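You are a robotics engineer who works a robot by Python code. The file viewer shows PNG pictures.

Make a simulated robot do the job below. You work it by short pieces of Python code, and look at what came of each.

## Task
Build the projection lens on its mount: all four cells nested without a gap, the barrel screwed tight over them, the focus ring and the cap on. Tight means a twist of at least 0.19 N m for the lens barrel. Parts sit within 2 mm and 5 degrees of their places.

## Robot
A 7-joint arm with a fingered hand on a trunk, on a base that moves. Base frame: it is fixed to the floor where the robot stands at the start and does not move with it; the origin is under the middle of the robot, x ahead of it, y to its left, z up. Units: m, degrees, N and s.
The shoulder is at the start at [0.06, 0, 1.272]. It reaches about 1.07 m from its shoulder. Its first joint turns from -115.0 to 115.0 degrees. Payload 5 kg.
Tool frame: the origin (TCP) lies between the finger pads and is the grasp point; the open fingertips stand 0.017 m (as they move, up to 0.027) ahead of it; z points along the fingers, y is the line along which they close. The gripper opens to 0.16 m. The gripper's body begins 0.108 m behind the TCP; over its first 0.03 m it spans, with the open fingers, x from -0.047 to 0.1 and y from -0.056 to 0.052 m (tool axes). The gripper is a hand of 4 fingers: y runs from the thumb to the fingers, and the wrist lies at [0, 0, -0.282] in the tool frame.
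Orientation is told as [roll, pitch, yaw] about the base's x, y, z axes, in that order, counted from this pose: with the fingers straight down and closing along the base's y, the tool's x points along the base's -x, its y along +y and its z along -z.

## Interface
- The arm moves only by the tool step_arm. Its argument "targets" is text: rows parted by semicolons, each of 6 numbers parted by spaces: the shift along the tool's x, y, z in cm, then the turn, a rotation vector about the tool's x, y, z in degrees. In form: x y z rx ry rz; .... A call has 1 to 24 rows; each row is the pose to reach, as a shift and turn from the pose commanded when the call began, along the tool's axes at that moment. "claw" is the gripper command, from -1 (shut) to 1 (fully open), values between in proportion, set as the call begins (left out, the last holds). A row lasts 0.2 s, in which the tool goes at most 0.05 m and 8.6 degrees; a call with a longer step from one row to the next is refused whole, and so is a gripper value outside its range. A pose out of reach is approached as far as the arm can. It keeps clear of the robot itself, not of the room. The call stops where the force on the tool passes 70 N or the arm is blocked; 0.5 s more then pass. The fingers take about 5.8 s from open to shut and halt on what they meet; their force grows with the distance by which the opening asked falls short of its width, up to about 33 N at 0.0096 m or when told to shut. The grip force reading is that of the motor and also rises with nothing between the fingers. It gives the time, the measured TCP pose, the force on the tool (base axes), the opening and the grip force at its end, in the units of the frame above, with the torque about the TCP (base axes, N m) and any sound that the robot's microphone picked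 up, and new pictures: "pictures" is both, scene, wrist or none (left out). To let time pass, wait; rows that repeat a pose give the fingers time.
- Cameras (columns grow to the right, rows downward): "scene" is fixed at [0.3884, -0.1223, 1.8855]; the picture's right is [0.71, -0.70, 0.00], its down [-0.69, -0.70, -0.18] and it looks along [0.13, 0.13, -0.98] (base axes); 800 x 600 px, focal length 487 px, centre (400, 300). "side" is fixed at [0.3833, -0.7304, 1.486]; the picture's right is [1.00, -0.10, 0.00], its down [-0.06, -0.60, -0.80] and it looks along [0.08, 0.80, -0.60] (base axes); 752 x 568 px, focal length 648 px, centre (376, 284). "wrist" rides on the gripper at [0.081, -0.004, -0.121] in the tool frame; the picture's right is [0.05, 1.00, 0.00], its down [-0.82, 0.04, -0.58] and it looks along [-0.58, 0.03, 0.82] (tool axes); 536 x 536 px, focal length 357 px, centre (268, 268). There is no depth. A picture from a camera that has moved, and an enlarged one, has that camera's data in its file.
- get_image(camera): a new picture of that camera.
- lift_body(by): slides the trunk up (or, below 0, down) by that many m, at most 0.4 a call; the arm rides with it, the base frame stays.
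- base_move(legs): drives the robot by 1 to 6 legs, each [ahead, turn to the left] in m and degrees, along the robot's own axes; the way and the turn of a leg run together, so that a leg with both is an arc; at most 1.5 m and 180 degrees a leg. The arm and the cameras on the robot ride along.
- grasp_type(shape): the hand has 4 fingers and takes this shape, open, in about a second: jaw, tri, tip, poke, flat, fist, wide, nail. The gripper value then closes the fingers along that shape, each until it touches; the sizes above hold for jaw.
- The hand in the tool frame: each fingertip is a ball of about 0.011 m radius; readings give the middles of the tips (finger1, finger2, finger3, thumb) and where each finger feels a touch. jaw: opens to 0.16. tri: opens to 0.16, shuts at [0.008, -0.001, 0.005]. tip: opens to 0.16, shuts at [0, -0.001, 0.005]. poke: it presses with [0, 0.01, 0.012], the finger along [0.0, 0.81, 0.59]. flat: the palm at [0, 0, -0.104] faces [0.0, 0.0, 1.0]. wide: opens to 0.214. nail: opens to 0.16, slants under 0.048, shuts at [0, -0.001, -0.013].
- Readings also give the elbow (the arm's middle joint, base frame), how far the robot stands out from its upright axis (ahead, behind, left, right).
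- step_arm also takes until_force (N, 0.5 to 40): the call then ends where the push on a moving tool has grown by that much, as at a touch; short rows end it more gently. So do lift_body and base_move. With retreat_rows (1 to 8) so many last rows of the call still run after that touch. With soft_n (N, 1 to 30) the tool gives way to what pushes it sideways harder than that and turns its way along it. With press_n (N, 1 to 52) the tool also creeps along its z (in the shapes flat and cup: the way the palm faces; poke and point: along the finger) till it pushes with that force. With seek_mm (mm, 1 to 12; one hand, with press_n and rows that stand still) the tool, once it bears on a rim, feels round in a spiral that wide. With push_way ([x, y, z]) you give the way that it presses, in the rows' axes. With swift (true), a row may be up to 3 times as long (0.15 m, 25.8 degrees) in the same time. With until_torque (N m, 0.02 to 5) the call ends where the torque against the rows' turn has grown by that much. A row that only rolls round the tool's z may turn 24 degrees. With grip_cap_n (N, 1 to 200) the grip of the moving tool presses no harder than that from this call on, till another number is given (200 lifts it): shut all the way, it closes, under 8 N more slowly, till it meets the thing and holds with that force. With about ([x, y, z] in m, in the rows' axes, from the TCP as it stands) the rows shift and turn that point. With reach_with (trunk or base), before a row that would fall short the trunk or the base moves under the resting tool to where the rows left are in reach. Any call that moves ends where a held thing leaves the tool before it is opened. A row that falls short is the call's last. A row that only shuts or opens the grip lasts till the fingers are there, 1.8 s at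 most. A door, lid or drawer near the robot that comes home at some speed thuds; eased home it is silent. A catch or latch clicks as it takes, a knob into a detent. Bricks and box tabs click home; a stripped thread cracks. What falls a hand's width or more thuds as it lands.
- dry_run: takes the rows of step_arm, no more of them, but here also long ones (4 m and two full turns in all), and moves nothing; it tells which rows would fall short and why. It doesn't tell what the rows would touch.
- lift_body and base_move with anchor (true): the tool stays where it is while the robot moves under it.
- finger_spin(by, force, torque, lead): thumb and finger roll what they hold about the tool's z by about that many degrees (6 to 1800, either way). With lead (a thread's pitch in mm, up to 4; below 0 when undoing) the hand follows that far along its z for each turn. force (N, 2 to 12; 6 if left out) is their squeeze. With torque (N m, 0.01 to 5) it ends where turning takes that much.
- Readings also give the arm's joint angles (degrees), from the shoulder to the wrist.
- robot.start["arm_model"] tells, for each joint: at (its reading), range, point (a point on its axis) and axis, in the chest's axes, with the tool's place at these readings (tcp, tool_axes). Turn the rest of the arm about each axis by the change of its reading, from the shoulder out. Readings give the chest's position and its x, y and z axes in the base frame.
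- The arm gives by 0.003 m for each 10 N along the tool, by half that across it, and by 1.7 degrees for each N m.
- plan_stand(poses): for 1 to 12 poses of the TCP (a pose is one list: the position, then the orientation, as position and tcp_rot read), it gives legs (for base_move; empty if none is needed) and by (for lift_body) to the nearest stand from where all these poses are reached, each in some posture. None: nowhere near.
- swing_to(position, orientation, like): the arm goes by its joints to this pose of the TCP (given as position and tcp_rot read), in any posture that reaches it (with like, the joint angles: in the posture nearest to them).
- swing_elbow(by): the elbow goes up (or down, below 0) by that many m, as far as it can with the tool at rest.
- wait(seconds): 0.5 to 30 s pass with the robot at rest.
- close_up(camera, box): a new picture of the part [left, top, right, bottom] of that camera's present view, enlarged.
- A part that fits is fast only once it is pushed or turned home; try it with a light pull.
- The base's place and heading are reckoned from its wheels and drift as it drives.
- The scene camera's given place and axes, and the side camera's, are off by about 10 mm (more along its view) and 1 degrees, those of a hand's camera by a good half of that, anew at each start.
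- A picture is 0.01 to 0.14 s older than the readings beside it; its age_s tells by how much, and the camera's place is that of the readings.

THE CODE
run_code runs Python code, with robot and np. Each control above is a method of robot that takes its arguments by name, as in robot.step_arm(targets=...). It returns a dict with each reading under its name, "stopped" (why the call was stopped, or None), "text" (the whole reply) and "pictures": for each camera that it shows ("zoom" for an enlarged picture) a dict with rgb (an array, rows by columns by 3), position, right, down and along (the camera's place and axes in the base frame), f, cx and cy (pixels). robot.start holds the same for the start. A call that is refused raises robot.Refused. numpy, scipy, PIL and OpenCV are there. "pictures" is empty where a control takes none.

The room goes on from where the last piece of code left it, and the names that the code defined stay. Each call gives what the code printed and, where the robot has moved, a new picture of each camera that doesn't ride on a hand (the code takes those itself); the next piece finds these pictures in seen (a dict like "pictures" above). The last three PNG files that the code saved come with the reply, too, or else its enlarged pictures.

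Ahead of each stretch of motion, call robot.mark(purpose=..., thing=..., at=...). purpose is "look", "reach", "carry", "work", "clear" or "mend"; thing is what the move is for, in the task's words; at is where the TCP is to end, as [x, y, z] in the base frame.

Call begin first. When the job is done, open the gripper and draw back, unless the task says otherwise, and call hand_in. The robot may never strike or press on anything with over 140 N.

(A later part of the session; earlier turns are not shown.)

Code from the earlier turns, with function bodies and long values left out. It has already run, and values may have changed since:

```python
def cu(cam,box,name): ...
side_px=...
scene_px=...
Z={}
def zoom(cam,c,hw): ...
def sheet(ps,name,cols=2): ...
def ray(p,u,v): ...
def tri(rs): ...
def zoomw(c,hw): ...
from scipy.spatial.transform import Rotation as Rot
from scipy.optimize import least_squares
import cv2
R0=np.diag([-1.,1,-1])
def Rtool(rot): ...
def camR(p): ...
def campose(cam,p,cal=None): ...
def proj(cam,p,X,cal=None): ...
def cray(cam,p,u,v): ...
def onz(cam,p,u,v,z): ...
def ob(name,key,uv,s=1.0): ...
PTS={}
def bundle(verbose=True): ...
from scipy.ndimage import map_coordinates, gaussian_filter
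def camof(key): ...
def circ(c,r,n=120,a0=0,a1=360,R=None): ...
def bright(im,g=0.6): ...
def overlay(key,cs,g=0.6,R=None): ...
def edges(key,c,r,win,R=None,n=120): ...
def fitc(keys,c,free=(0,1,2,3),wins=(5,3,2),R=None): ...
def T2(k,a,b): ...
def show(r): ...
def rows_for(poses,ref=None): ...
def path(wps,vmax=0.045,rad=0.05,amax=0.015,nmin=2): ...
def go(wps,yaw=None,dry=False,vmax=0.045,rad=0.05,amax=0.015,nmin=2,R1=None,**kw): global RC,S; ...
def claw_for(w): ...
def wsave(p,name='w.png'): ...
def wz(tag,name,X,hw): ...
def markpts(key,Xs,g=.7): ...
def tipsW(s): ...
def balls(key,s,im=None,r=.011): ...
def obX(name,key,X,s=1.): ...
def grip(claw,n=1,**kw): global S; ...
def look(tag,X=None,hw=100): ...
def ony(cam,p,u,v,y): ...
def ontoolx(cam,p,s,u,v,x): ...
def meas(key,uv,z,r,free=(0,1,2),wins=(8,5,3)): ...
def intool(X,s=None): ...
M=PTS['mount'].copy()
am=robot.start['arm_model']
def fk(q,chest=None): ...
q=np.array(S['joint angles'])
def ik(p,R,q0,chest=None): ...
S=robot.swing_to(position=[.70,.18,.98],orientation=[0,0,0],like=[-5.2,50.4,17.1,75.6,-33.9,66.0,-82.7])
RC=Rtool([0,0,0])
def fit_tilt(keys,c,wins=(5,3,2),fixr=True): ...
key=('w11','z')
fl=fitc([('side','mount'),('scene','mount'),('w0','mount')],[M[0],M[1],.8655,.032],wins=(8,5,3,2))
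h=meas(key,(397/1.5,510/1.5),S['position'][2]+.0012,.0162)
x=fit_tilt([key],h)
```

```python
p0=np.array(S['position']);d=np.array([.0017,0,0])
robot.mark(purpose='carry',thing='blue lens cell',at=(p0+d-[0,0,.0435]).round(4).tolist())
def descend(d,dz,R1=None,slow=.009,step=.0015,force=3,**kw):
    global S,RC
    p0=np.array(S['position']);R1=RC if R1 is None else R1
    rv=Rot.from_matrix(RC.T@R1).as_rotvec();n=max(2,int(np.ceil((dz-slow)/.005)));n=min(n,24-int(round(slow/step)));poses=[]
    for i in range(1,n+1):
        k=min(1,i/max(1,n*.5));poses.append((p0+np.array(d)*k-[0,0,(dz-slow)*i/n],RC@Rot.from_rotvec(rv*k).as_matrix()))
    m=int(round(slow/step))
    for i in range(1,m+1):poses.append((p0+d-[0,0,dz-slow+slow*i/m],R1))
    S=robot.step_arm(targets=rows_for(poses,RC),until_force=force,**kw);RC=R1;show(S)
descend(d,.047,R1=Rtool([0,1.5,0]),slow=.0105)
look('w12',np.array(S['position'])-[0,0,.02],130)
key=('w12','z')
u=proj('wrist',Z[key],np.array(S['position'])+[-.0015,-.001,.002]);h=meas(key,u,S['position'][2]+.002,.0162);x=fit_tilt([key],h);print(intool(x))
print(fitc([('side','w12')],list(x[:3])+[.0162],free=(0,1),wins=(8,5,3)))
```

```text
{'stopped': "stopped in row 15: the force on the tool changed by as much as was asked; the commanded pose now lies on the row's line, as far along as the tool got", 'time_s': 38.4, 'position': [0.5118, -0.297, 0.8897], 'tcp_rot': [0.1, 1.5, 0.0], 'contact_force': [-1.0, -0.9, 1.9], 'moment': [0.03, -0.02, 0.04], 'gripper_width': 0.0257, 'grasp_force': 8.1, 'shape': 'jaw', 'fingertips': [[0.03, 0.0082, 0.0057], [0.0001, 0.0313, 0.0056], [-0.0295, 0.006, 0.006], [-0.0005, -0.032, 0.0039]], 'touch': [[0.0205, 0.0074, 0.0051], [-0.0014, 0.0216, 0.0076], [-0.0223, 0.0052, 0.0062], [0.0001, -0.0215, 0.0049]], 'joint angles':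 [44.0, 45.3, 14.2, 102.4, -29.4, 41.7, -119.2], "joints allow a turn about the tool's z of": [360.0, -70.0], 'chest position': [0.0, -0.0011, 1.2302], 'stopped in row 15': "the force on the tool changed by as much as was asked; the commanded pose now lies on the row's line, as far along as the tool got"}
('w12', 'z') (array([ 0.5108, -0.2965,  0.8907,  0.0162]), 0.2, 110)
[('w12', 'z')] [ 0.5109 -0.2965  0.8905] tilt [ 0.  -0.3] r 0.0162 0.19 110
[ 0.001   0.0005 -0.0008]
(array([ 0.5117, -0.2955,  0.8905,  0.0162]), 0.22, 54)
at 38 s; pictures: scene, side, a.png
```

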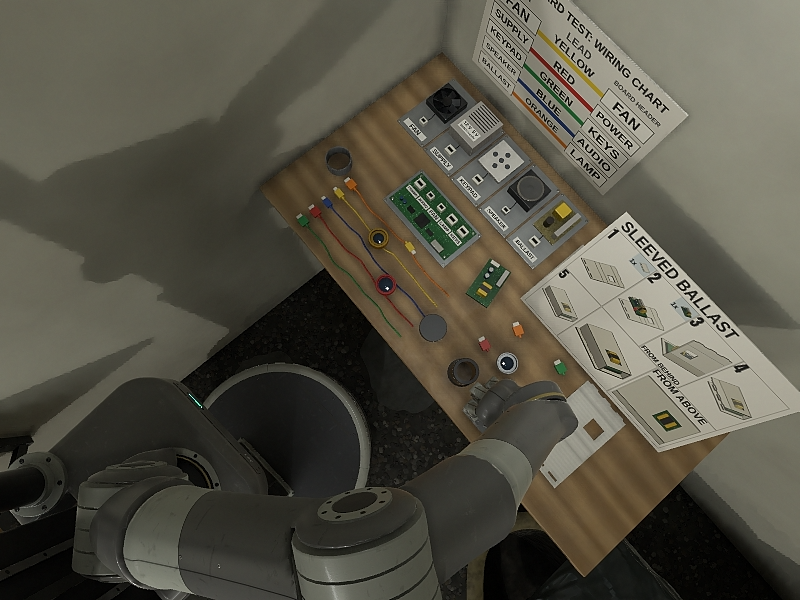

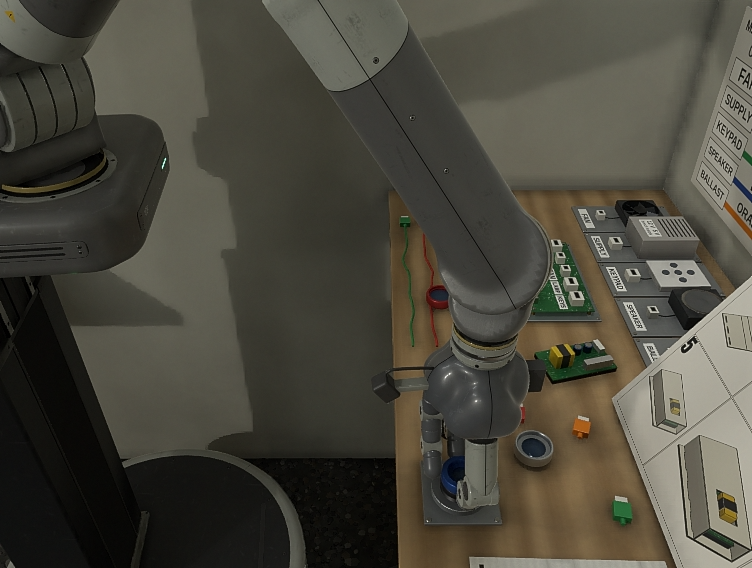

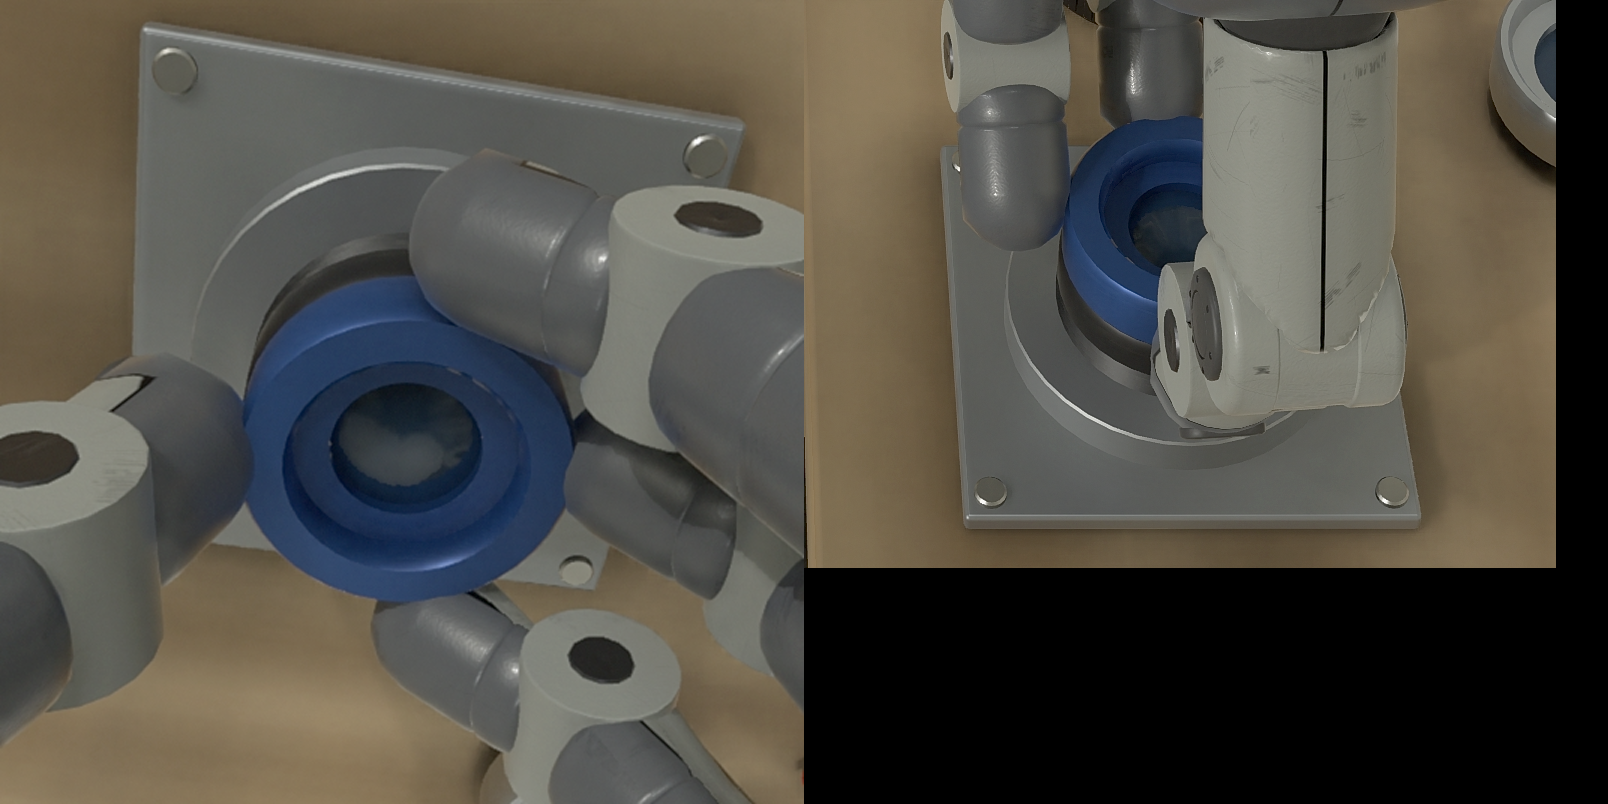

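```python
robot.mark(purpose='clear',thing='blue lens cell',at=S['position'])
grip(claw_for(.055))
g=PTS['gold']
if not S.get('touch'):
    robot.mark(purpose='reach',thing='gold lens cell',at=[float(g[0]),float(g[1]),.8725])
    p0=np.array(S['position'])
    go([[p0[0],p0[1],.975],[g[0],g[1],.97],[g[0],g[1],.91]],yaw=0,rad=.04,claw=claw_for(.064))
    look('w13',g,100);key=('w13','z')
    h=meas(key,proj('wrist',Z[key],g),g[2],.0182);print(intool(h))
    Z['side','m1']=zoom('side',side_px['mount'],48);Z['scene','m1']=zoom('scene',scene_px['mount'],36)
    ks=[('side','m1'),('scene','m1')];x=fit_tilt(ks,[M[0],M[1],.8915,.0162],wins=(8,5,3,2))
    sheet([bright(Z[k]['rgb']) for k in ks],'b.png')
```

```text
{'stopped': None, 'time_s': 39.9, 'position': [0.5129, -0.2976, 0.89], 'tcp_rot': [0.0, 1.5, 0.0], 'contact_force': [-0.2, 0.4, 0.0], 'mean force': [-0.16, 0.07, 0.64], 'moment': [-0.01, -0.01, -0.05], 'gripper_width': 0.0558, 'grasp_force': 0.0, 'shape': 'jaw', 'fingertips': [[0.0304, 0.0377, 0.0063], [0.0003, 0.0387, 0.0058], [-0.0299, 0.0381, 0.0061], [0.0005, -0.0411, 0.0032]], 'joint angles': [43.9, 45.4, 14.1, 102.3, -29.4, 41.7, -119.1], "joints allow a turn about the tool's z of": [360.0, -70.0], 'chest position': [0.0002, -0.0011, 1.2302]}
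{'stopped': None, 'time_s': 43.5, 'position': [0.6113, 0.134, 0.91], 'tcp_rot': [-0.1, 0.3, -0.1], 'contact_force': [0.5, -0.2, -0.6], 'moment': [-0.02, 0.0, 0.02], 'gripper_width': 0.0636, 'grasp_force': 0.1, 'shape': 'jaw', 'fingertips': [[0.0296, 0.0431, 0.0058], [0.0001, 0.0419, 0.0064], [-0.03, 0.0424, 0.0063], [-0.0002, -0.0431, 0.0037]], 'joint angles': [-0.1, 45.6, 17.7, 98.3, -31.9, 46.0, -73.6], "joints allow a turn about the tool's z of": [330.0, -110.0], 'chest position': [0.0003, -0.0008, 1.2302]}
('w13', 'z') (array([0.6129, 0.1315, 0.8732, 0.0182]), 0.05, 102)
[-0.0018 -0.0025  0.0368]
[('side', 'm1'), ('scene', 'm1')] [ 0.5114 -0.2964  0.8915] tilt [0.4 0.1] r 0.0162 0.01 235
at 43 s; pictures: scene, side, a.png, b.png
```

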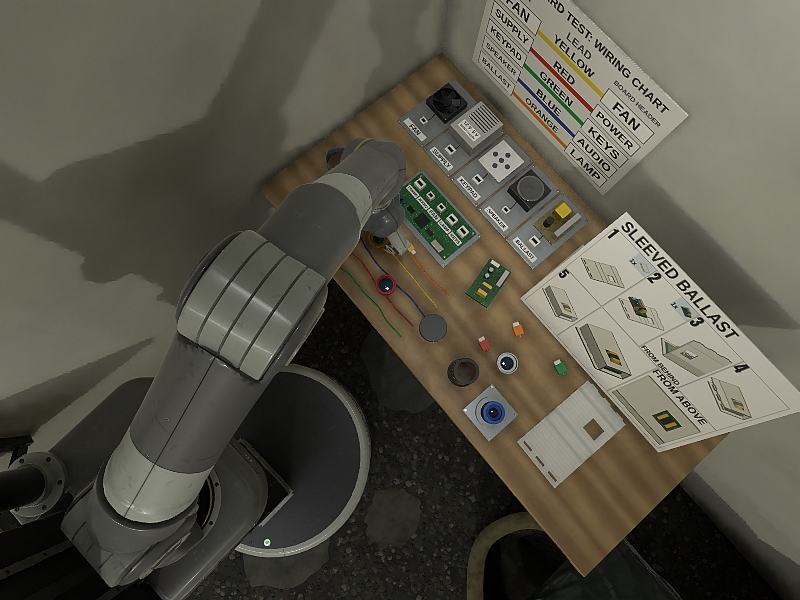

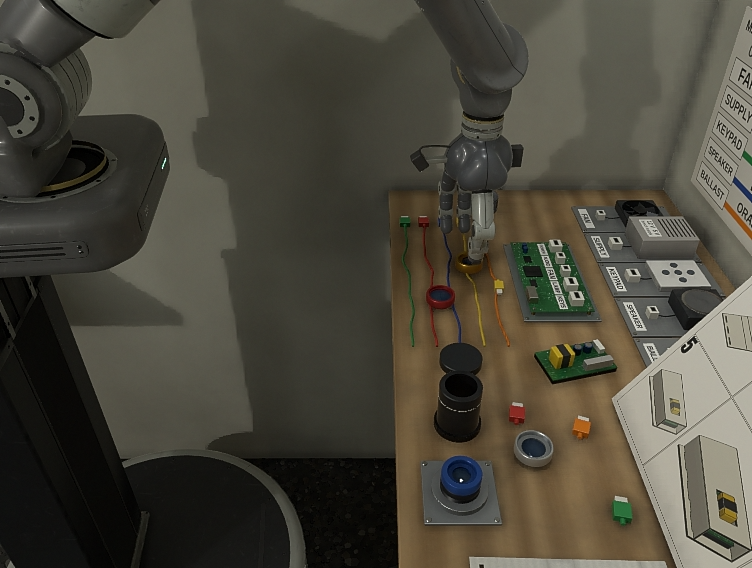

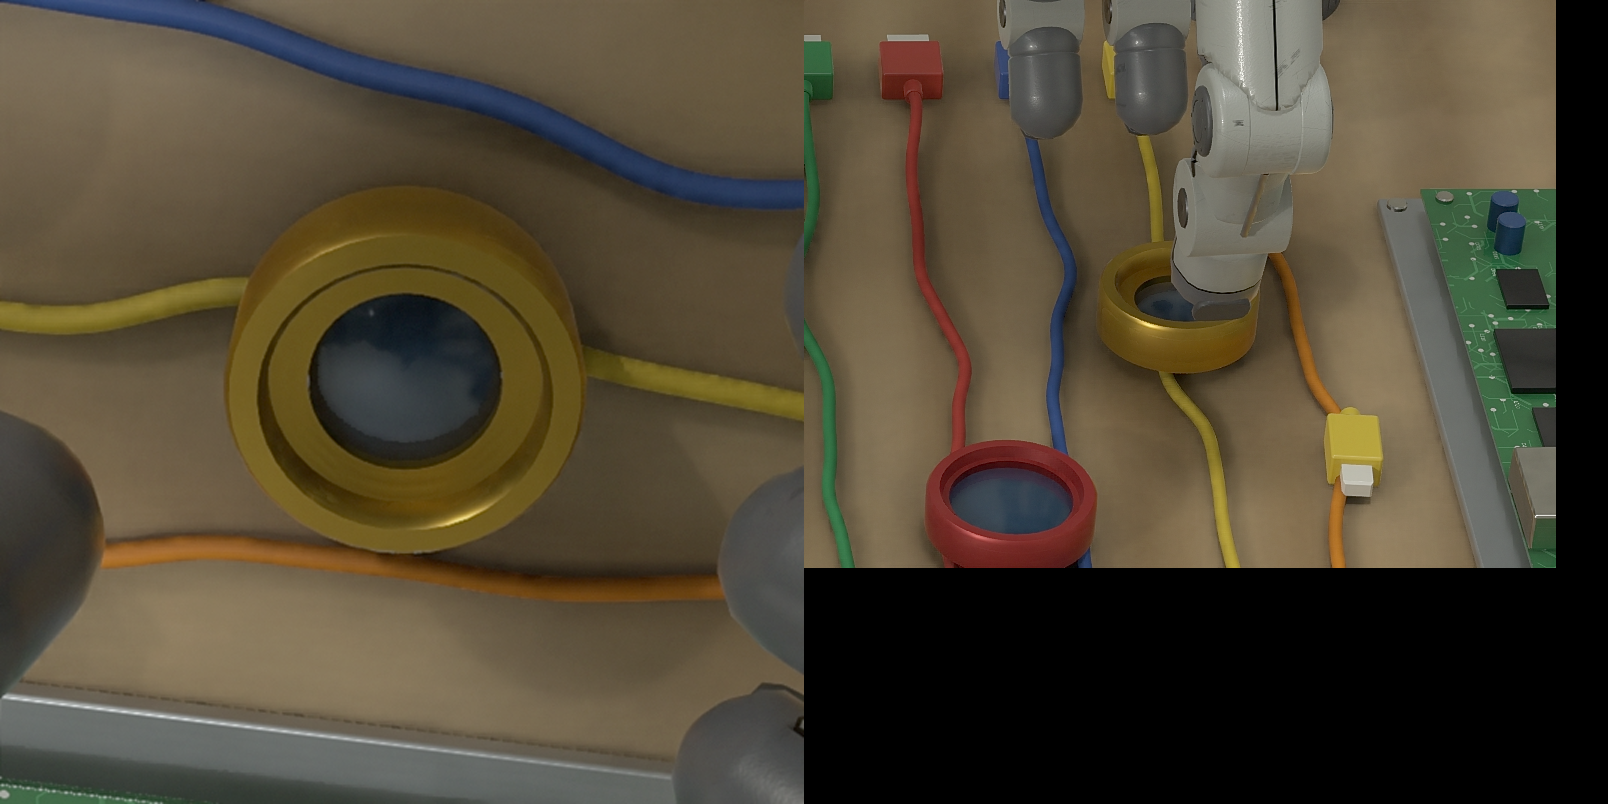

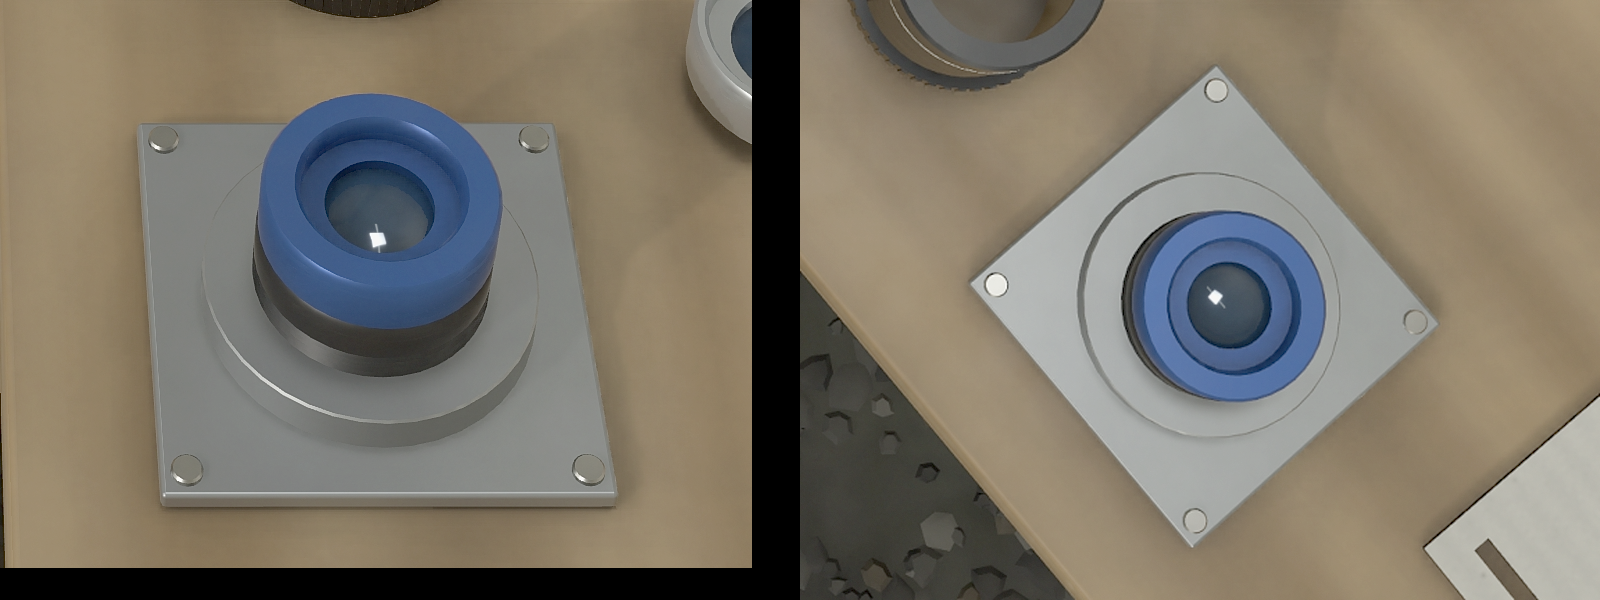

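```python
def pick(tag,h,r,dz=0.,cap=12,name=''):
    t=np.array(h[:3])+[0,.0004,dz]
    robot.mark(purpose='reach',thing=name,at=t.round(4).tolist())
    go([t+[0,0,.022],t],vmax=.012,amax=.006,until_force=4)
    look(tag+'a');key=(tag+'a','z')
    c=onz('wrist',Z[key],*proj('wrist',Z[key],h[:3]),h[2]);f=fitc([key],list(c)+[r],free=(0,1,2),wins=(8,5,3));it=intool(f[0]);print(f,it)
    if f[1]<.6 and f[2]>85 and abs(it[0])<.003 and abs(it[1])<.004 and abs(it[2]-dz)<.003:
        grip(-1,grip_cap_n=cap)
        look(tag+'b');key=(tag+'b','z');x=fit_tilt([key],f[0],wins=(10,8,5,3));print(intool(x))
        return S.get('touch') and all(S['touch'])
ok=pick('g',[h[0],h[1],.8735],.0182,name='gold lens cell');print(ok)
def over_mount(tag,name,ztop,hbody,r,zt=.985):
    robot.mark(purpose='carry',thing=name,at=[float(M[0]),float(M[1]),round(ztop+hbody,4)])
    p0=np.array(S['position'])
    go([[p0[0],p0[1],zt],[M[0],M[1],zt],[M[0],M[1],ztop+hbody+.028]],rad=.045)
    look(tag,np.array(S['position'])-[0,0,.035],140);key=(tag,'z')
    c=np.array(S['position'])+[0,0,.001]
    x=fit_tilt([key],list(c)+[r],wins=(10,8,5,3));print(intool(x))
    f=fitc([('side',tag)],list(x[:3])+[r],free=(0,1),wins=(8,5,3));print('side',f)
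    print('screws',screws(tag))
    sheet([cv2.resize(overlay(key,[list(x[:3])+[r],[M[0],M[1],ztop,.0222]]),(804,804)),overlay(('side',tag),[f[0]])],'a.png')
    return x
def screws(tag):
    out=[]
    for n in('s_mNL','s_mFL'):
        u=proj('wrist',Z[tag,'full'],PTS[n])
        if u.min()<10 or u.max()>526: continue
        wz(tag,n,PTS[n],60)
        f=fitc([(tag,n)],list(PTS[n]-[0,0,.0003])+[.003],free=(0,1,3),wins=(14,10,6,4));out.append((f[0][:2]-PTS[n][:2],f[0][3].round(4),f[1]))
    return out
if ok: x=over_mount('g2','gold lens cell',.8915,.0155,.0182)
```

```text
{'stopped': None, 'time_s': 45.5, 'position': [0.6126, 0.1296, 0.874], 'tcp_rot': [0.0, 0.2, 0.0], 'contact_force': [0.0, 0.8, -0.1], 'moment': [0.02, -0.04, -0.01], 'gripper_width': 0.0636, 'grasp_force': 0.0, 'shape': 'jaw', 'fingertips': [[0.0296, 0.0431, 0.0058], [0.0001, 0.0419, 0.0064], [-0.03, 0.0424, 0.0063], [-0.0002, -0.0431, 0.0037]], 'joint angles': [-0.7, 49.6, 16.5, 97.4, -32.3, 42.2, -71.8], "joints allow a turn about the tool's z of": [330.0, -120.0], 'chest position': [0.0002, -0.0008, 1.2302]}
(array([0.6134, 0.1321, 0.8734, 0.0182]), 0.29, 109) [-0.0008  0.0025  0.0006]
{'stopped': None, 'time_s': 48.6, 'position': [0.6125, 0.1292, 0.8737], 'tcp_rot': [0.0, 0.2, 0.0], 'contact_force': [0.0, -0.3, 0.7], 'mean force': [0.1, -0.01, -0.01], 'moment': [0.01, 0.02, 0.02], 'gripper_width': 0.026, 'grasp_force': 8.7, 'shape': 'jaw', 'fingertips': [[0.0306, 0.008, 0.0063], [0.0, 0.0321, 0.0065], [-0.0301, 0.0083, 0.0058], [-0.0006, -0.0318, 0.0039]], 'touch': [[0.0223, 0.0047, 0.0061], [-0.0002, 0.0244, 0.0068], [-0.0222, 0.0059, 0.0066], [0.0017, -0.0215, 0.0029]], 'joint angles': [-0.7, 49.6, 16.5, 97.5, -32.3, 42.1, -71.8], "joints allow a turn about the tool's z of": [330.0, -120.0], 'chest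 position': [0.0002, -0.0009, 1.2302]}
[('gb', 'z')] [0.6134 0.1322 0.8738] tilt [-0.2  1.1] r 0.0182 0.27 110
[-0.0009  0.003  -0.0001]
True
{'stopped': None, 'time_s': 52.2, 'position': [0.5114, -0.2963, 0.9353], 'tcp_rot': [0.0, 0.1, 0.0], 'contact_force': [-0.2, 0.8, -1.7], 'moment': [0.0, 0.02, -0.02], 'gripper_width': 0.0253, 'grasp_force': 11.4, 'shape': 'jaw', 'fingertips': [[0.0306, 0.0079, 0.0045], [0.0, 0.0321, 0.0065], [-0.0297, 0.0074, 0.0067], [0.0001, -0.0304, 0.0052]], 'touch': [[0.0219, 0.004, 0.0068], [-0.0012, 0.0239, 0.006], [-0.0224, 0.0046, 0.0067], [0.0021, -0.02, 0.0044]], 'joint angles': [46.1, 39.7, 16.1, 104.5, -28.2, 44.5, -121.9], "joints allow a turn about the tool's z of": [360.0, -70.0], 'chest position': [0.0002, -0.0012, 1.2302]}
[('g2', 'z')] [ 0.5112 -0.2963  0.9362] tilt [-4.4  4.5] r 0.0182 0.59 76
[ 0.0002  0.     -0.0009]
side (array([ 0.5104, -0.2944,  0.9362,  0.0182]), 0.58, 51)
screws [(array([-0.0005, -0.0008]), np.float64(0.003), 0.28), (array([-0.0004, -0.001 ]), np.float64(0.0026), 0.08)]
at 52 s; pictures: scene, side, a.png
```

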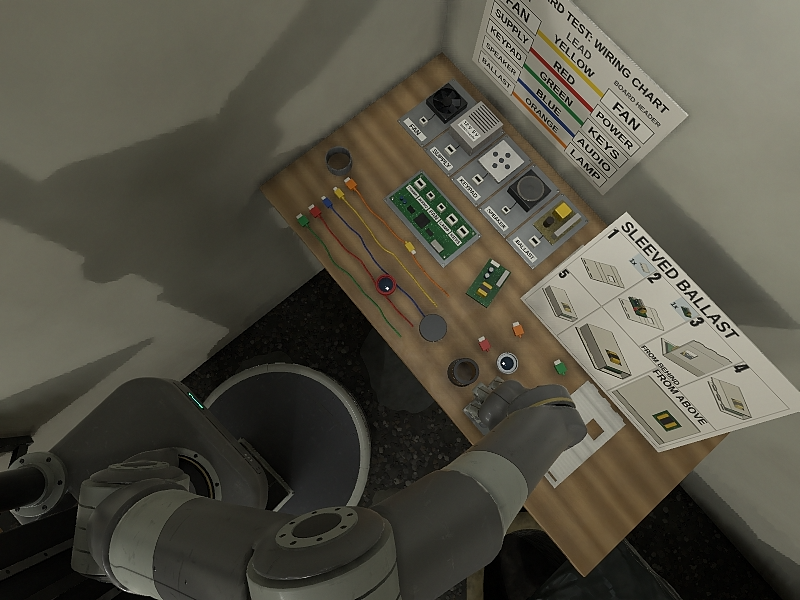

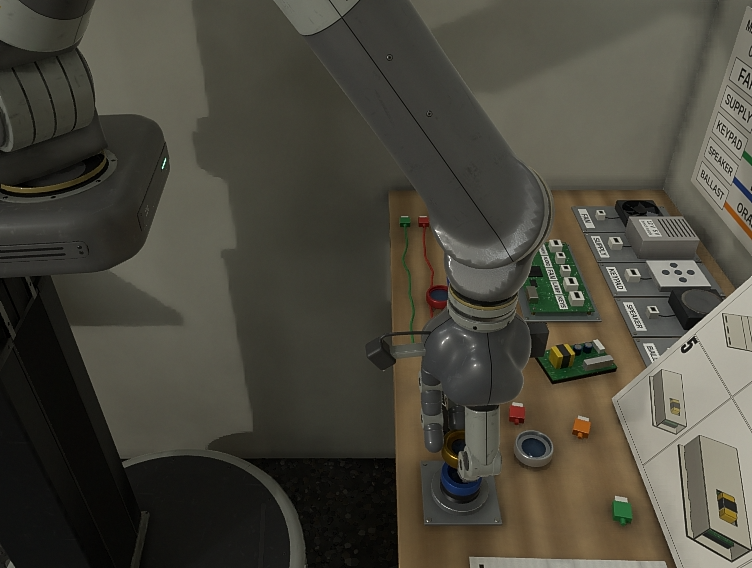

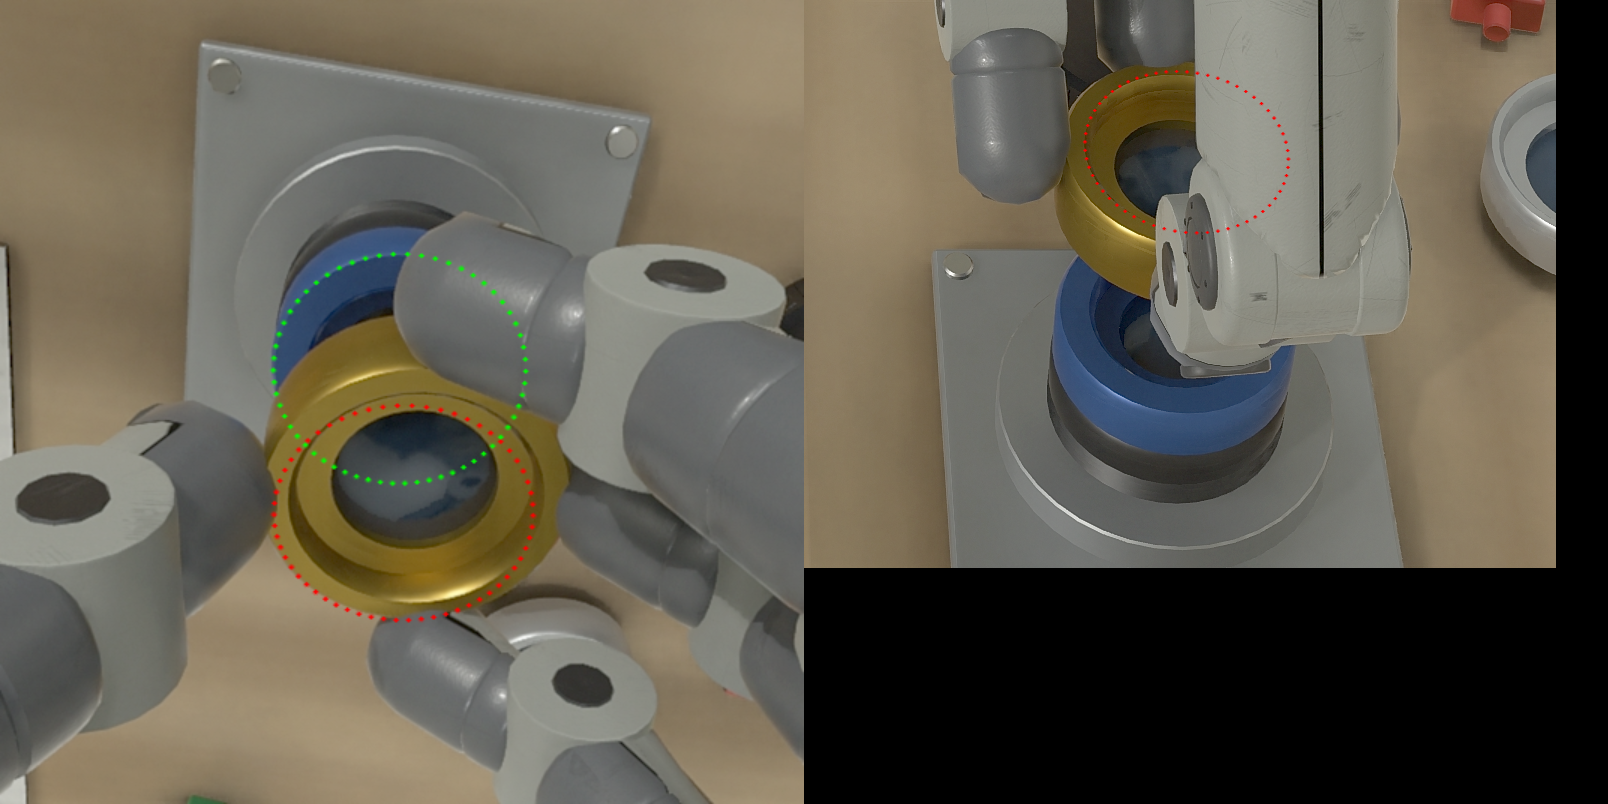

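```python
def held(tag,r,ra,uv=None):
    key=(tag,'h');wz(tag,'h',np.array(S['position']),75)
    best=None
    for dx in(-.002,0,.002):
      for dy in(-.002,0,.002,.004):
        c=np.array(S['position'])+[dx,dy,.001]
        import io,contextlib
        with contextlib.redirect_stdout(io.StringIO()): x=fit_tilt([key],list(c)+[r],wins=(10,6,3))
        R=Rot.from_rotvec([x[3],x[4],0]).as_matrix()
        sc=edges(key,x[:3],r,1.5,R)[2].sum()+edges(key,x[:3]-R[:,2]*.0055,ra,3,R)[2].sum()
        if best is None or sc>best[0]:best=(sc,x,R)
    sc,x,R=best;print('score',sc,x[:3],'tilt',np.degrees(x[3:5]),intool(x))
    xa=fit_tilt([key],list(x[:3]-R[:,2]*.0055)+[ra],wins=(6,4,2))
    f=fitc([('side',tag)],list(x[:3])+[r],free=(0,1),wins=(8,5,3),R=R);print('side',f)
    sheet([cv2.resize(overlay(key,[list(x[:3])+[r],list(xa[:3])+[ra]],R=R),(804,804)),overlay(('side',tag),[f[0]],R=R)],'a.png')
    return x
x=held('g2',.0182,.0121)
```

```text
score 89 [ 0.509  -0.2957  0.9373] tilt [-8.6972 -0.5543] [ 0.0024  0.0006 -0.002 ]
[('g2', 'h')] [ 0.5057 -0.2972  0.9377] tilt [-1.  5.] r 0.0121 0.44 24
side (array([ 0.5101, -0.2952,  0.9373,  0.0182]), 0.74, 46)
at 52 s; pictures: a.png
```

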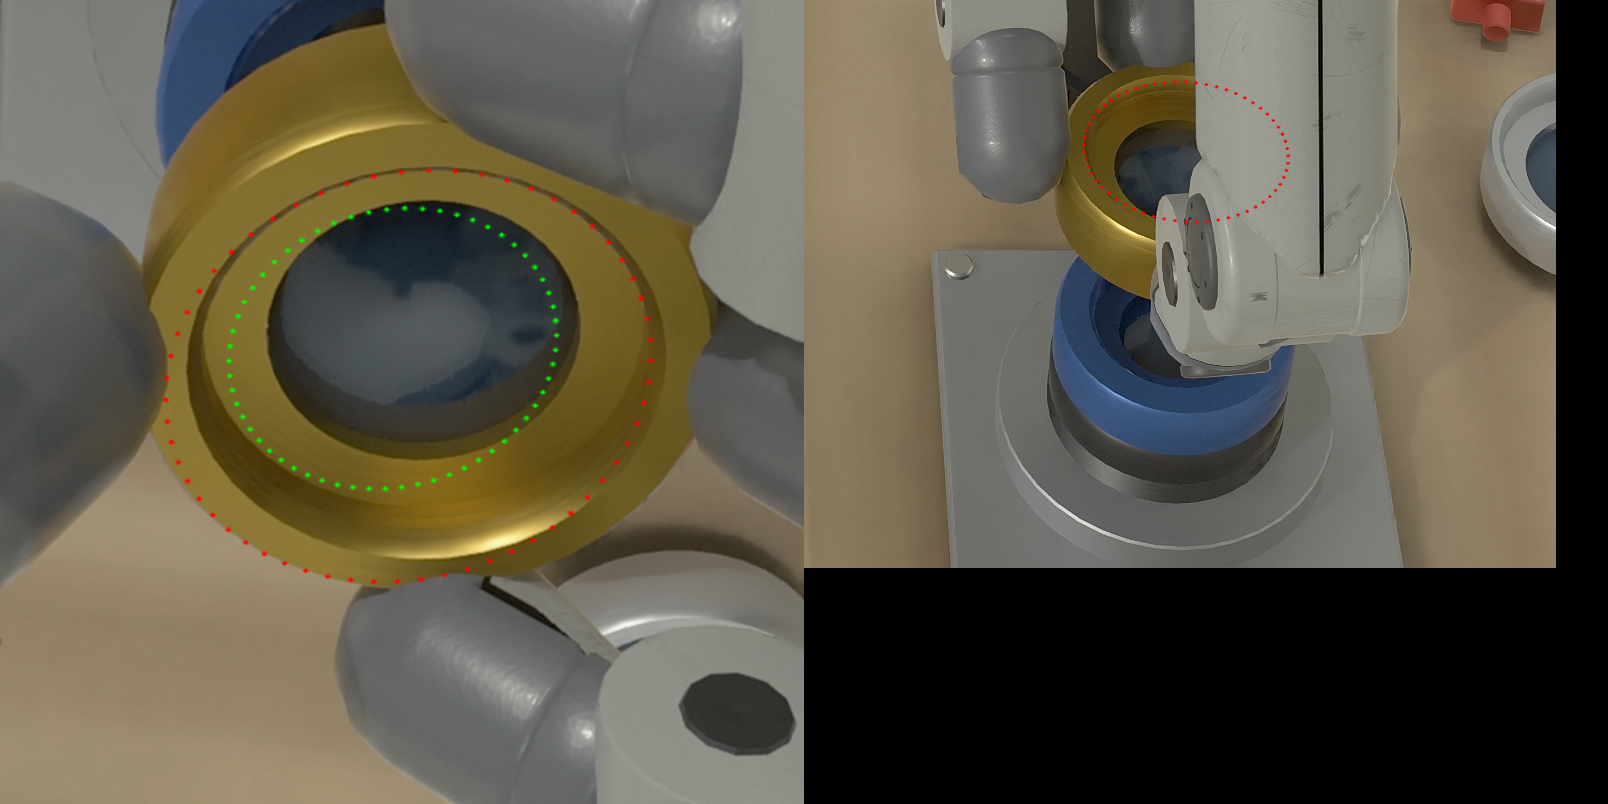

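```python
def from_pts(key,pts,r,z):
    p=Z[key];rs=[cray(camof(key),p,*u) for u in pts];c0=onz(camof(key),p,*np.mean(pts,0),z)
    def res(x):
        n=Rot.from_rotvec([x[3],x[4],0]).as_matrix()[:,2]
        return [np.linalg.norm(o+d*((x[:3]-o)@n)/(d@n)-x[:3])-r for o,d in rs]
    return least_squares(res,np.r_[c0,0,0],x_scale=[.001]*3+[.03]*2).x
def refine(keys,x,r,wins=(4,3,2)):
    Rf=lambda x:Rot.from_rotvec([x[3],x[4],0]).as_matrix();x=np.array(x[:5])
    for win in wins:
        E=[edges(k,x[:3],r,win,Rf(x)) for k in keys]
        res=lambda x:np.concatenate([(((proj(camof(k),Z[k],circ(x[:3],r,R=Rf(x)))-e[0])*e[1]).sum(1))[e[2]] for k,e in zip(keys,E)])
        s=least_squares(res,x,loss='cauchy',f_scale=.7,x_scale=[.001]*3+[.03]*2);x=s.x
    print(keys,x[:3],'tilt',np.degrees(x[3:5]).round(1),np.median(abs(s.fun)).round(2),len(s.fun),'tool',intool(x))
    return x,Rf(x)
def search(key,c0,r,span=.006,dzs=(-.002,0,.002)):
    p=Z[key];edges(key,c0,r,2);g=p['_g'];gm=np.sqrt(sum((a**2).sum(-1) for a in np.gradient(g,axis=(0,1))));gm=gaussian_filter(np.minimum(gm,8),1.5)
    best=(-1,None)
    for dx in np.arange(-span,span+1e-6,.0004):
        for dy in np.arange(-span,span+1e-6,.0004):
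            for dz in dzs:
                c=np.array(c0)+[dx,dy,dz];U=proj(camof(key),p,circ(c,r,60))-.5
                s=map_coordinates(gm,[U[:,1],U[:,0]],order=1).sum()
                if s>best[0]:best=(s,c)
    return best[1]
key=('g2','h')
x=from_pts(key,np.array([(189,365),(215,280),(300,200),(430,168),(560,200),(640,280),(665,360),(630,465),(530,543),(420,562),(310,537),(220,460)])/1.5,.0182,.936);print(x)
x,R=refine([key],x,.0182)
ca=search(key,x[:3]-[0,0,.0055],.0121,.003);xa,Ra=refine([key],np.r_[ca,0,0],.0121,(6,4,2))
print('auto',search(key,np.array(S['position']),.0182))
f=fitc([('side','g2')],list(x[:3]+[.0004,.001,0])+[.0182],free=(0,1),wins=(8,5,3),R=R);print('side',f)
sheet([cv2.resize(overlay(key,[list(x[:3])+[.0182],list(xa[:3])+[.0121]],R=R),(804,804)),overlay(('side','g2'),[f[0]],R=R)],'a.png')
```

```text
[ 0.5112 -0.2944  0.9323  0.0088  0.0063]
[('g2', 'h')] [ 0.5101 -0.2945  0.9337] tilt [-1.6  1.8] 0.12 118 tool [0.0013 0.0018 0.0016]
[('g2', 'h')] [ 0.5087 -0.2948  0.9301] tilt [-1.7  2.1] 0.02 120 tool [0.0027 0.0015 0.0052]
auto [ 0.5106 -0.2943  0.9333]
side (array([ 0.5107, -0.2927,  0.9337,  0.0182]), 0.24, 59)
at 52 s; pictures: a.png
```

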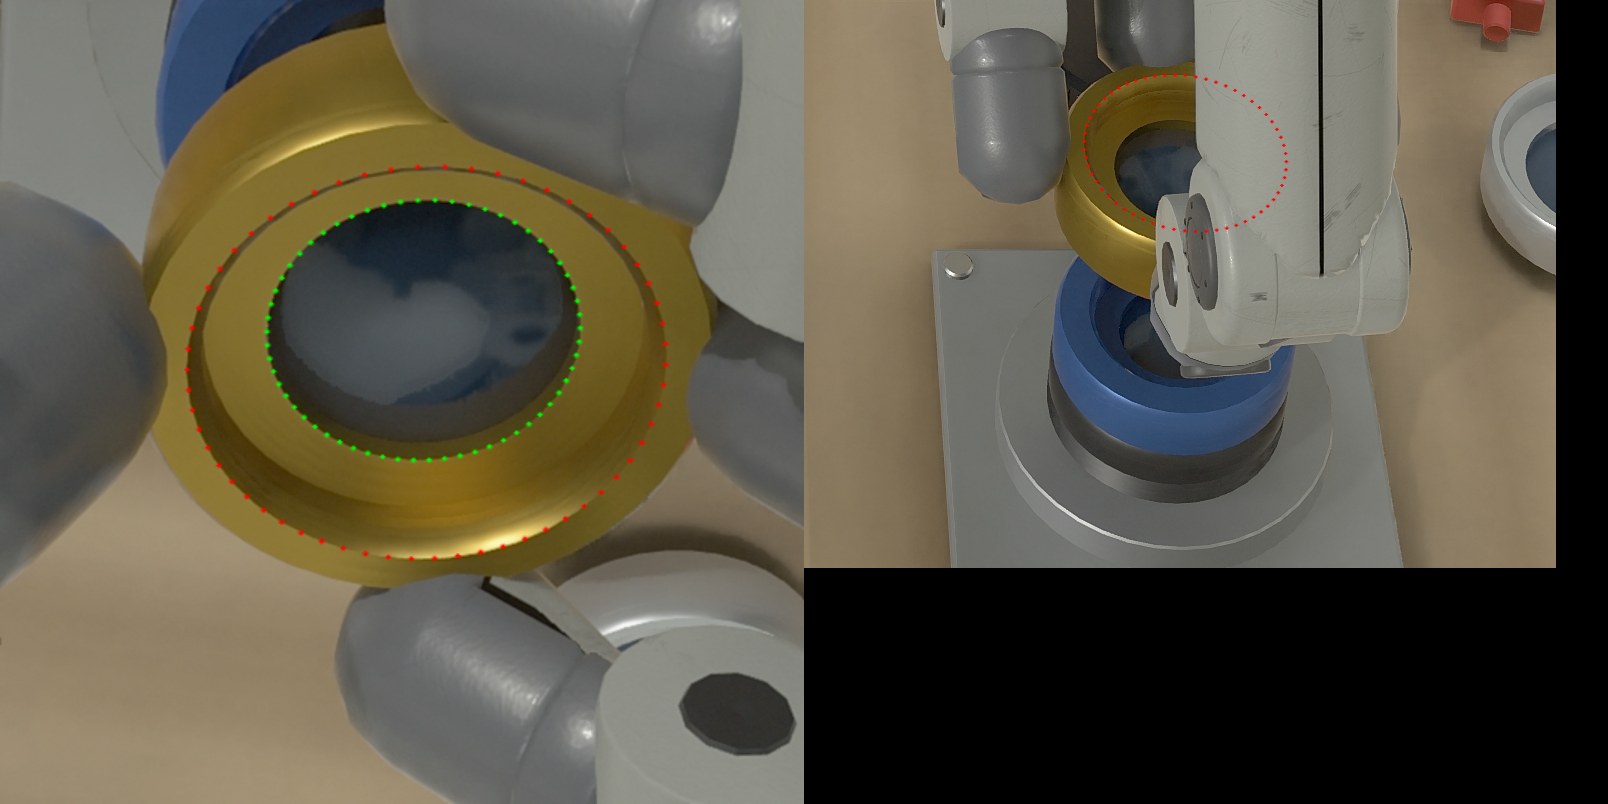

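```python
def seat(tag,name,d,dz,tilt,r,force=3):
    p0=np.array(S['position']);d=np.array([d[0],d[1],0.])
    robot.mark(purpose='carry',thing=name,at=(p0+d-[0,0,dz]).round(4).tolist())
    descend(d,dz+.004,R1=Rot.from_rotvec(-np.radians([tilt[0],tilt[1],0])).as_matrix()@RC,slow=.012,force=force)
    return heldlook(tag,r)
def heldlook(tag,r,dz0=0.):
    look(tag,np.array(S['position'])-[0,0,.03],140)
    key=(tag,'h');c0=np.array(S['position'])+[0,0,dz0];wz(tag,'h',c0,85)
    x,R=refine([key],np.r_[search(key,c0,r),0,0],r,(6,4,3,2))
    f=fitc([('side',tag)],list(x[:3])+[r],free=(0,1),wins=(8,5,3),R=R);print('side',f)
    print('screws',screws(tag))
    sheet([cv2.resize(overlay((tag,'z'),[list(x[:3])+[r]],R=R),(804,804)),overlay(('side',tag),[f[0]],R=R)],'a.png')
    return x
x=seat('g3','gold lens cell',(.0009,-.003),.027,(-1.5,1.6),.0182)
```

```text
{'stopped': "stopped in row 11: the force on the tool changed by as much as was asked; the commanded pose now lies on the row's line, as far along as the tool got", 'time_s': 54.9, 'position': [0.5134, -0.2995, 0.9091], 'tcp_rot': [1.5, -1.8, -0.1], 'contact_force': [-0.9, 0.8, -0.7], 'moment': [0.01, 0.01, 0.01], 'gripper_width': 0.0247, 'grasp_force': 11.2, 'shape': 'jaw', 'fingertips': [[0.0298, 0.0086, 0.0055], [0.0, 0.0321, 0.0065], [-0.0297, 0.0074, 0.0067], [0.0001, -0.0304, 0.0052]], 'touch': [[0.022, 0.0051, 0.0062], [-0.0003, 0.0245, 0.006], [-0.0221, 0.0049, 0.0081], [0.0022, -0.02, 0.0035]], 'joint angles': [47.9, 42.7, 16.8, 104.5, -26.7, 40.1, -122.2], "joints allow a turn about the tool's z of": [360.0, -70.0], 'chest position': [0.0003, -0.0012, 1.2302], 'stopped in row 11': "the force on the tool changed by as much as was asked; the commanded pose now lies on the row's line, as far along as the tool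 got"}
[('g3', 'h')] [ 0.5116 -0.2982  0.9095] tilt [ 0.4 -0.2] 0.23 100 tool [ 0.0018  0.0013 -0.0004]
side (array([ 0.512 , -0.2968,  0.9095,  0.0182]), 0.25, 54)
screws [(array([-0.0007, -0.0015]), np.float64(0.0028), 0.91), (array([-0.0006, -0.0013]), np.float64(0.0026), 0.11)]
at 55 s; pictures: scene, side, a.png
```

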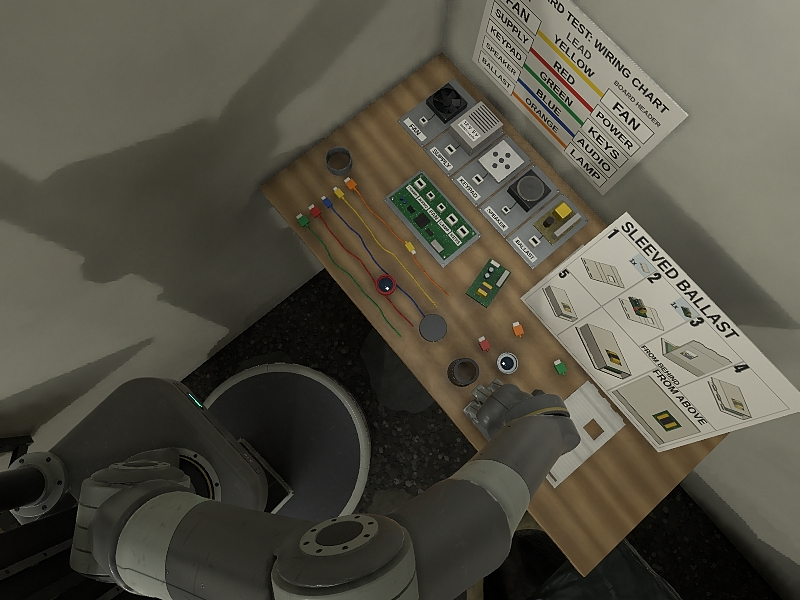

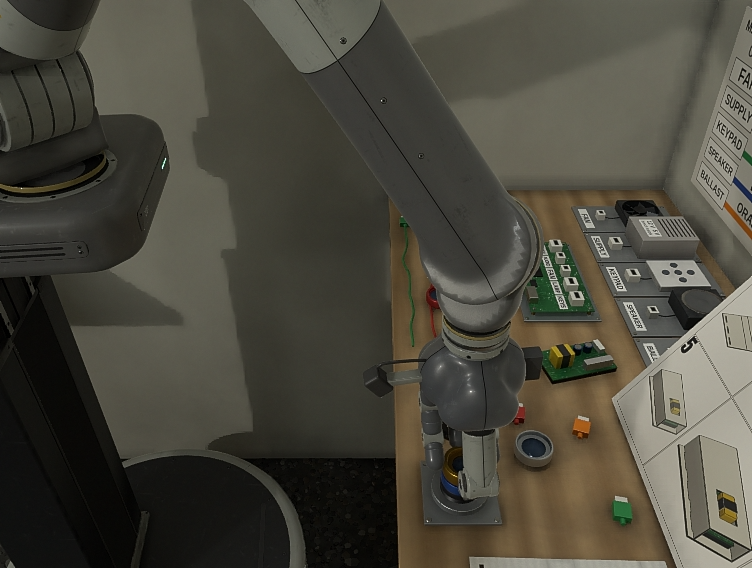

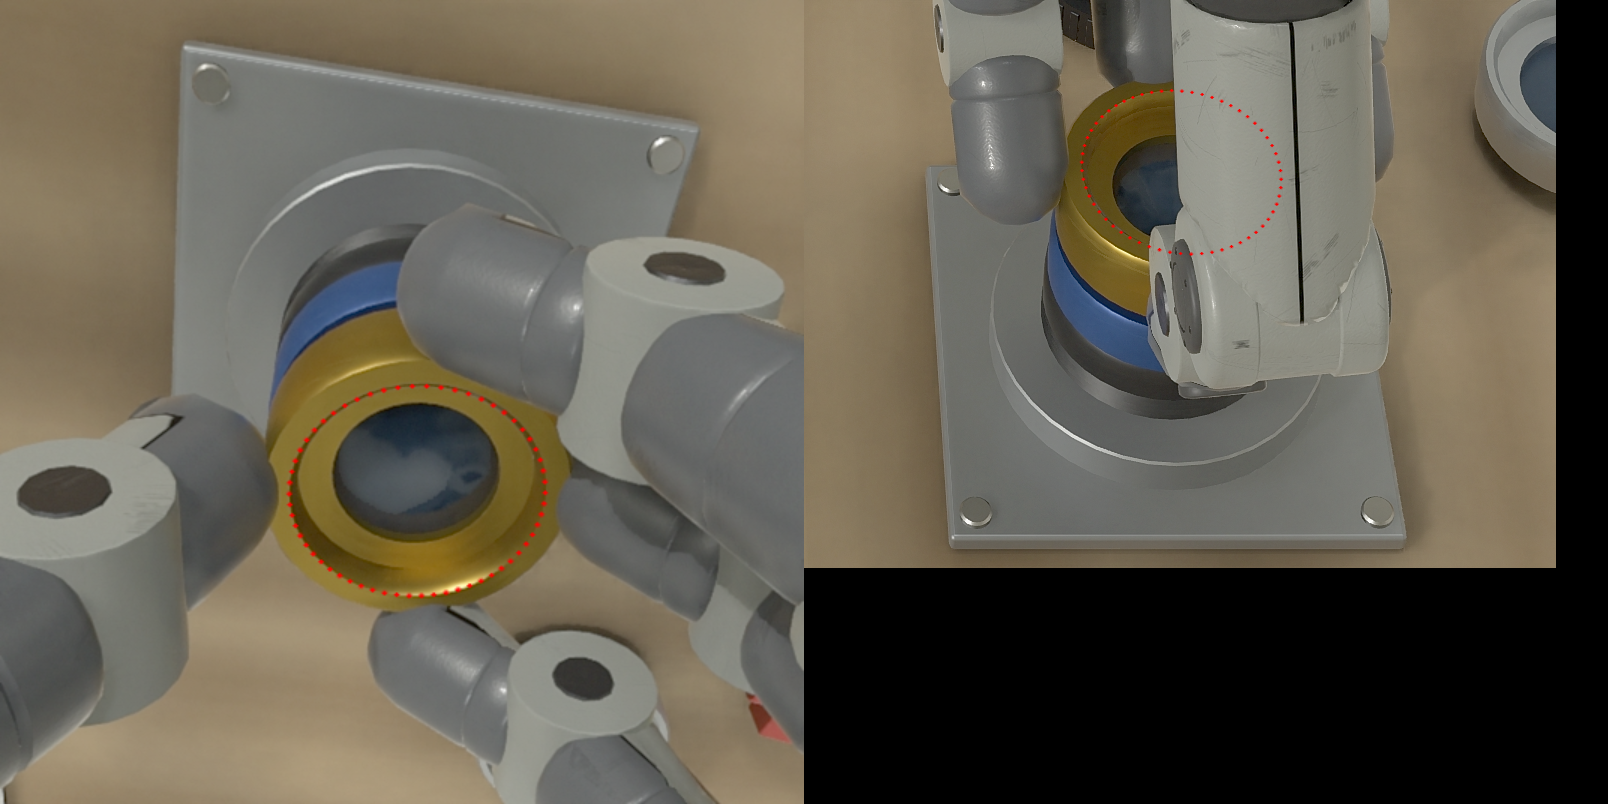

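```python
def nudge(d,dz,force=6,step=.001,**kw):
    global S
    p0=np.array(S['position']);n=int(round(dz/step))
    S=robot.step_arm(targets=rows_for([(p0+np.array([d[0],d[1],0])*min(1,i/2)-[0,0,dz*i/n],RC) for i in range(1,n+1)],RC),until_force=force,**kw);show(S)
robot.mark(purpose='work',thing='gold lens cell',at=[.5127,-.2992,.9065])
nudge((-.0007,.0003),.005,5)
x=heldlook('g4',.0182)
```

```text
{'stopped': "stopped in row 5: the force on the tool changed by as much as was asked; the commanded pose now lies on the row's line, as far along as the tool got", 'time_s': 56.8, 'position': [0.5131, -0.2986, 0.9061], 'tcp_rot': [1.5, -1.8, -0.1], 'contact_force': [0.3, -0.2, 1.3], 'moment': [0.06, -0.02, 0.01], 'gripper_width': 0.024, 'grasp_force': 11.8, 'shape': 'jaw', 'fingertips': [[0.0296, 0.0069, 0.0062], [0.0, 0.0321, 0.0065], [-0.0298, 0.0056, 0.0053], [0.0001, -0.0304, 0.0052]], 'touch': [[0.022, 0.0036, 0.0056], [-0.0013, 0.0234, 0.0063], [-0.0219, 0.0047, 0.0092], [0.0022, -0.0197, 0.0041]], 'joint angles': [48.0, 43.0, 16.8, 104.5, -26.7, 39.7, -122.1], "joints allow a turn about the tool's z of": [360.0, -70.0], 'chest position': [0.0002, -0.0011, 1.2302], 'stopped in row 5': "the force on the tool changed by as much as was asked; the commanded pose now lies on the row's line, as far along as the tool got"}
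[('g4', 'h')] [ 0.5117 -0.297   0.9052] tilt [0.8 0.7] 0.24 102 tool [0.0014 0.0016 0.0009]
side (array([ 0.512 , -0.2955,  0.9052,  0.0182]), 0.24, 61)
screws [(array([-0.0006, -0.0007]), np.float64(0.003), 0.24), (array([-0.0007, -0.0011]), np.float64(0.0029), 0.55)]
at 57 s; pictures: scene, side, a.png
```

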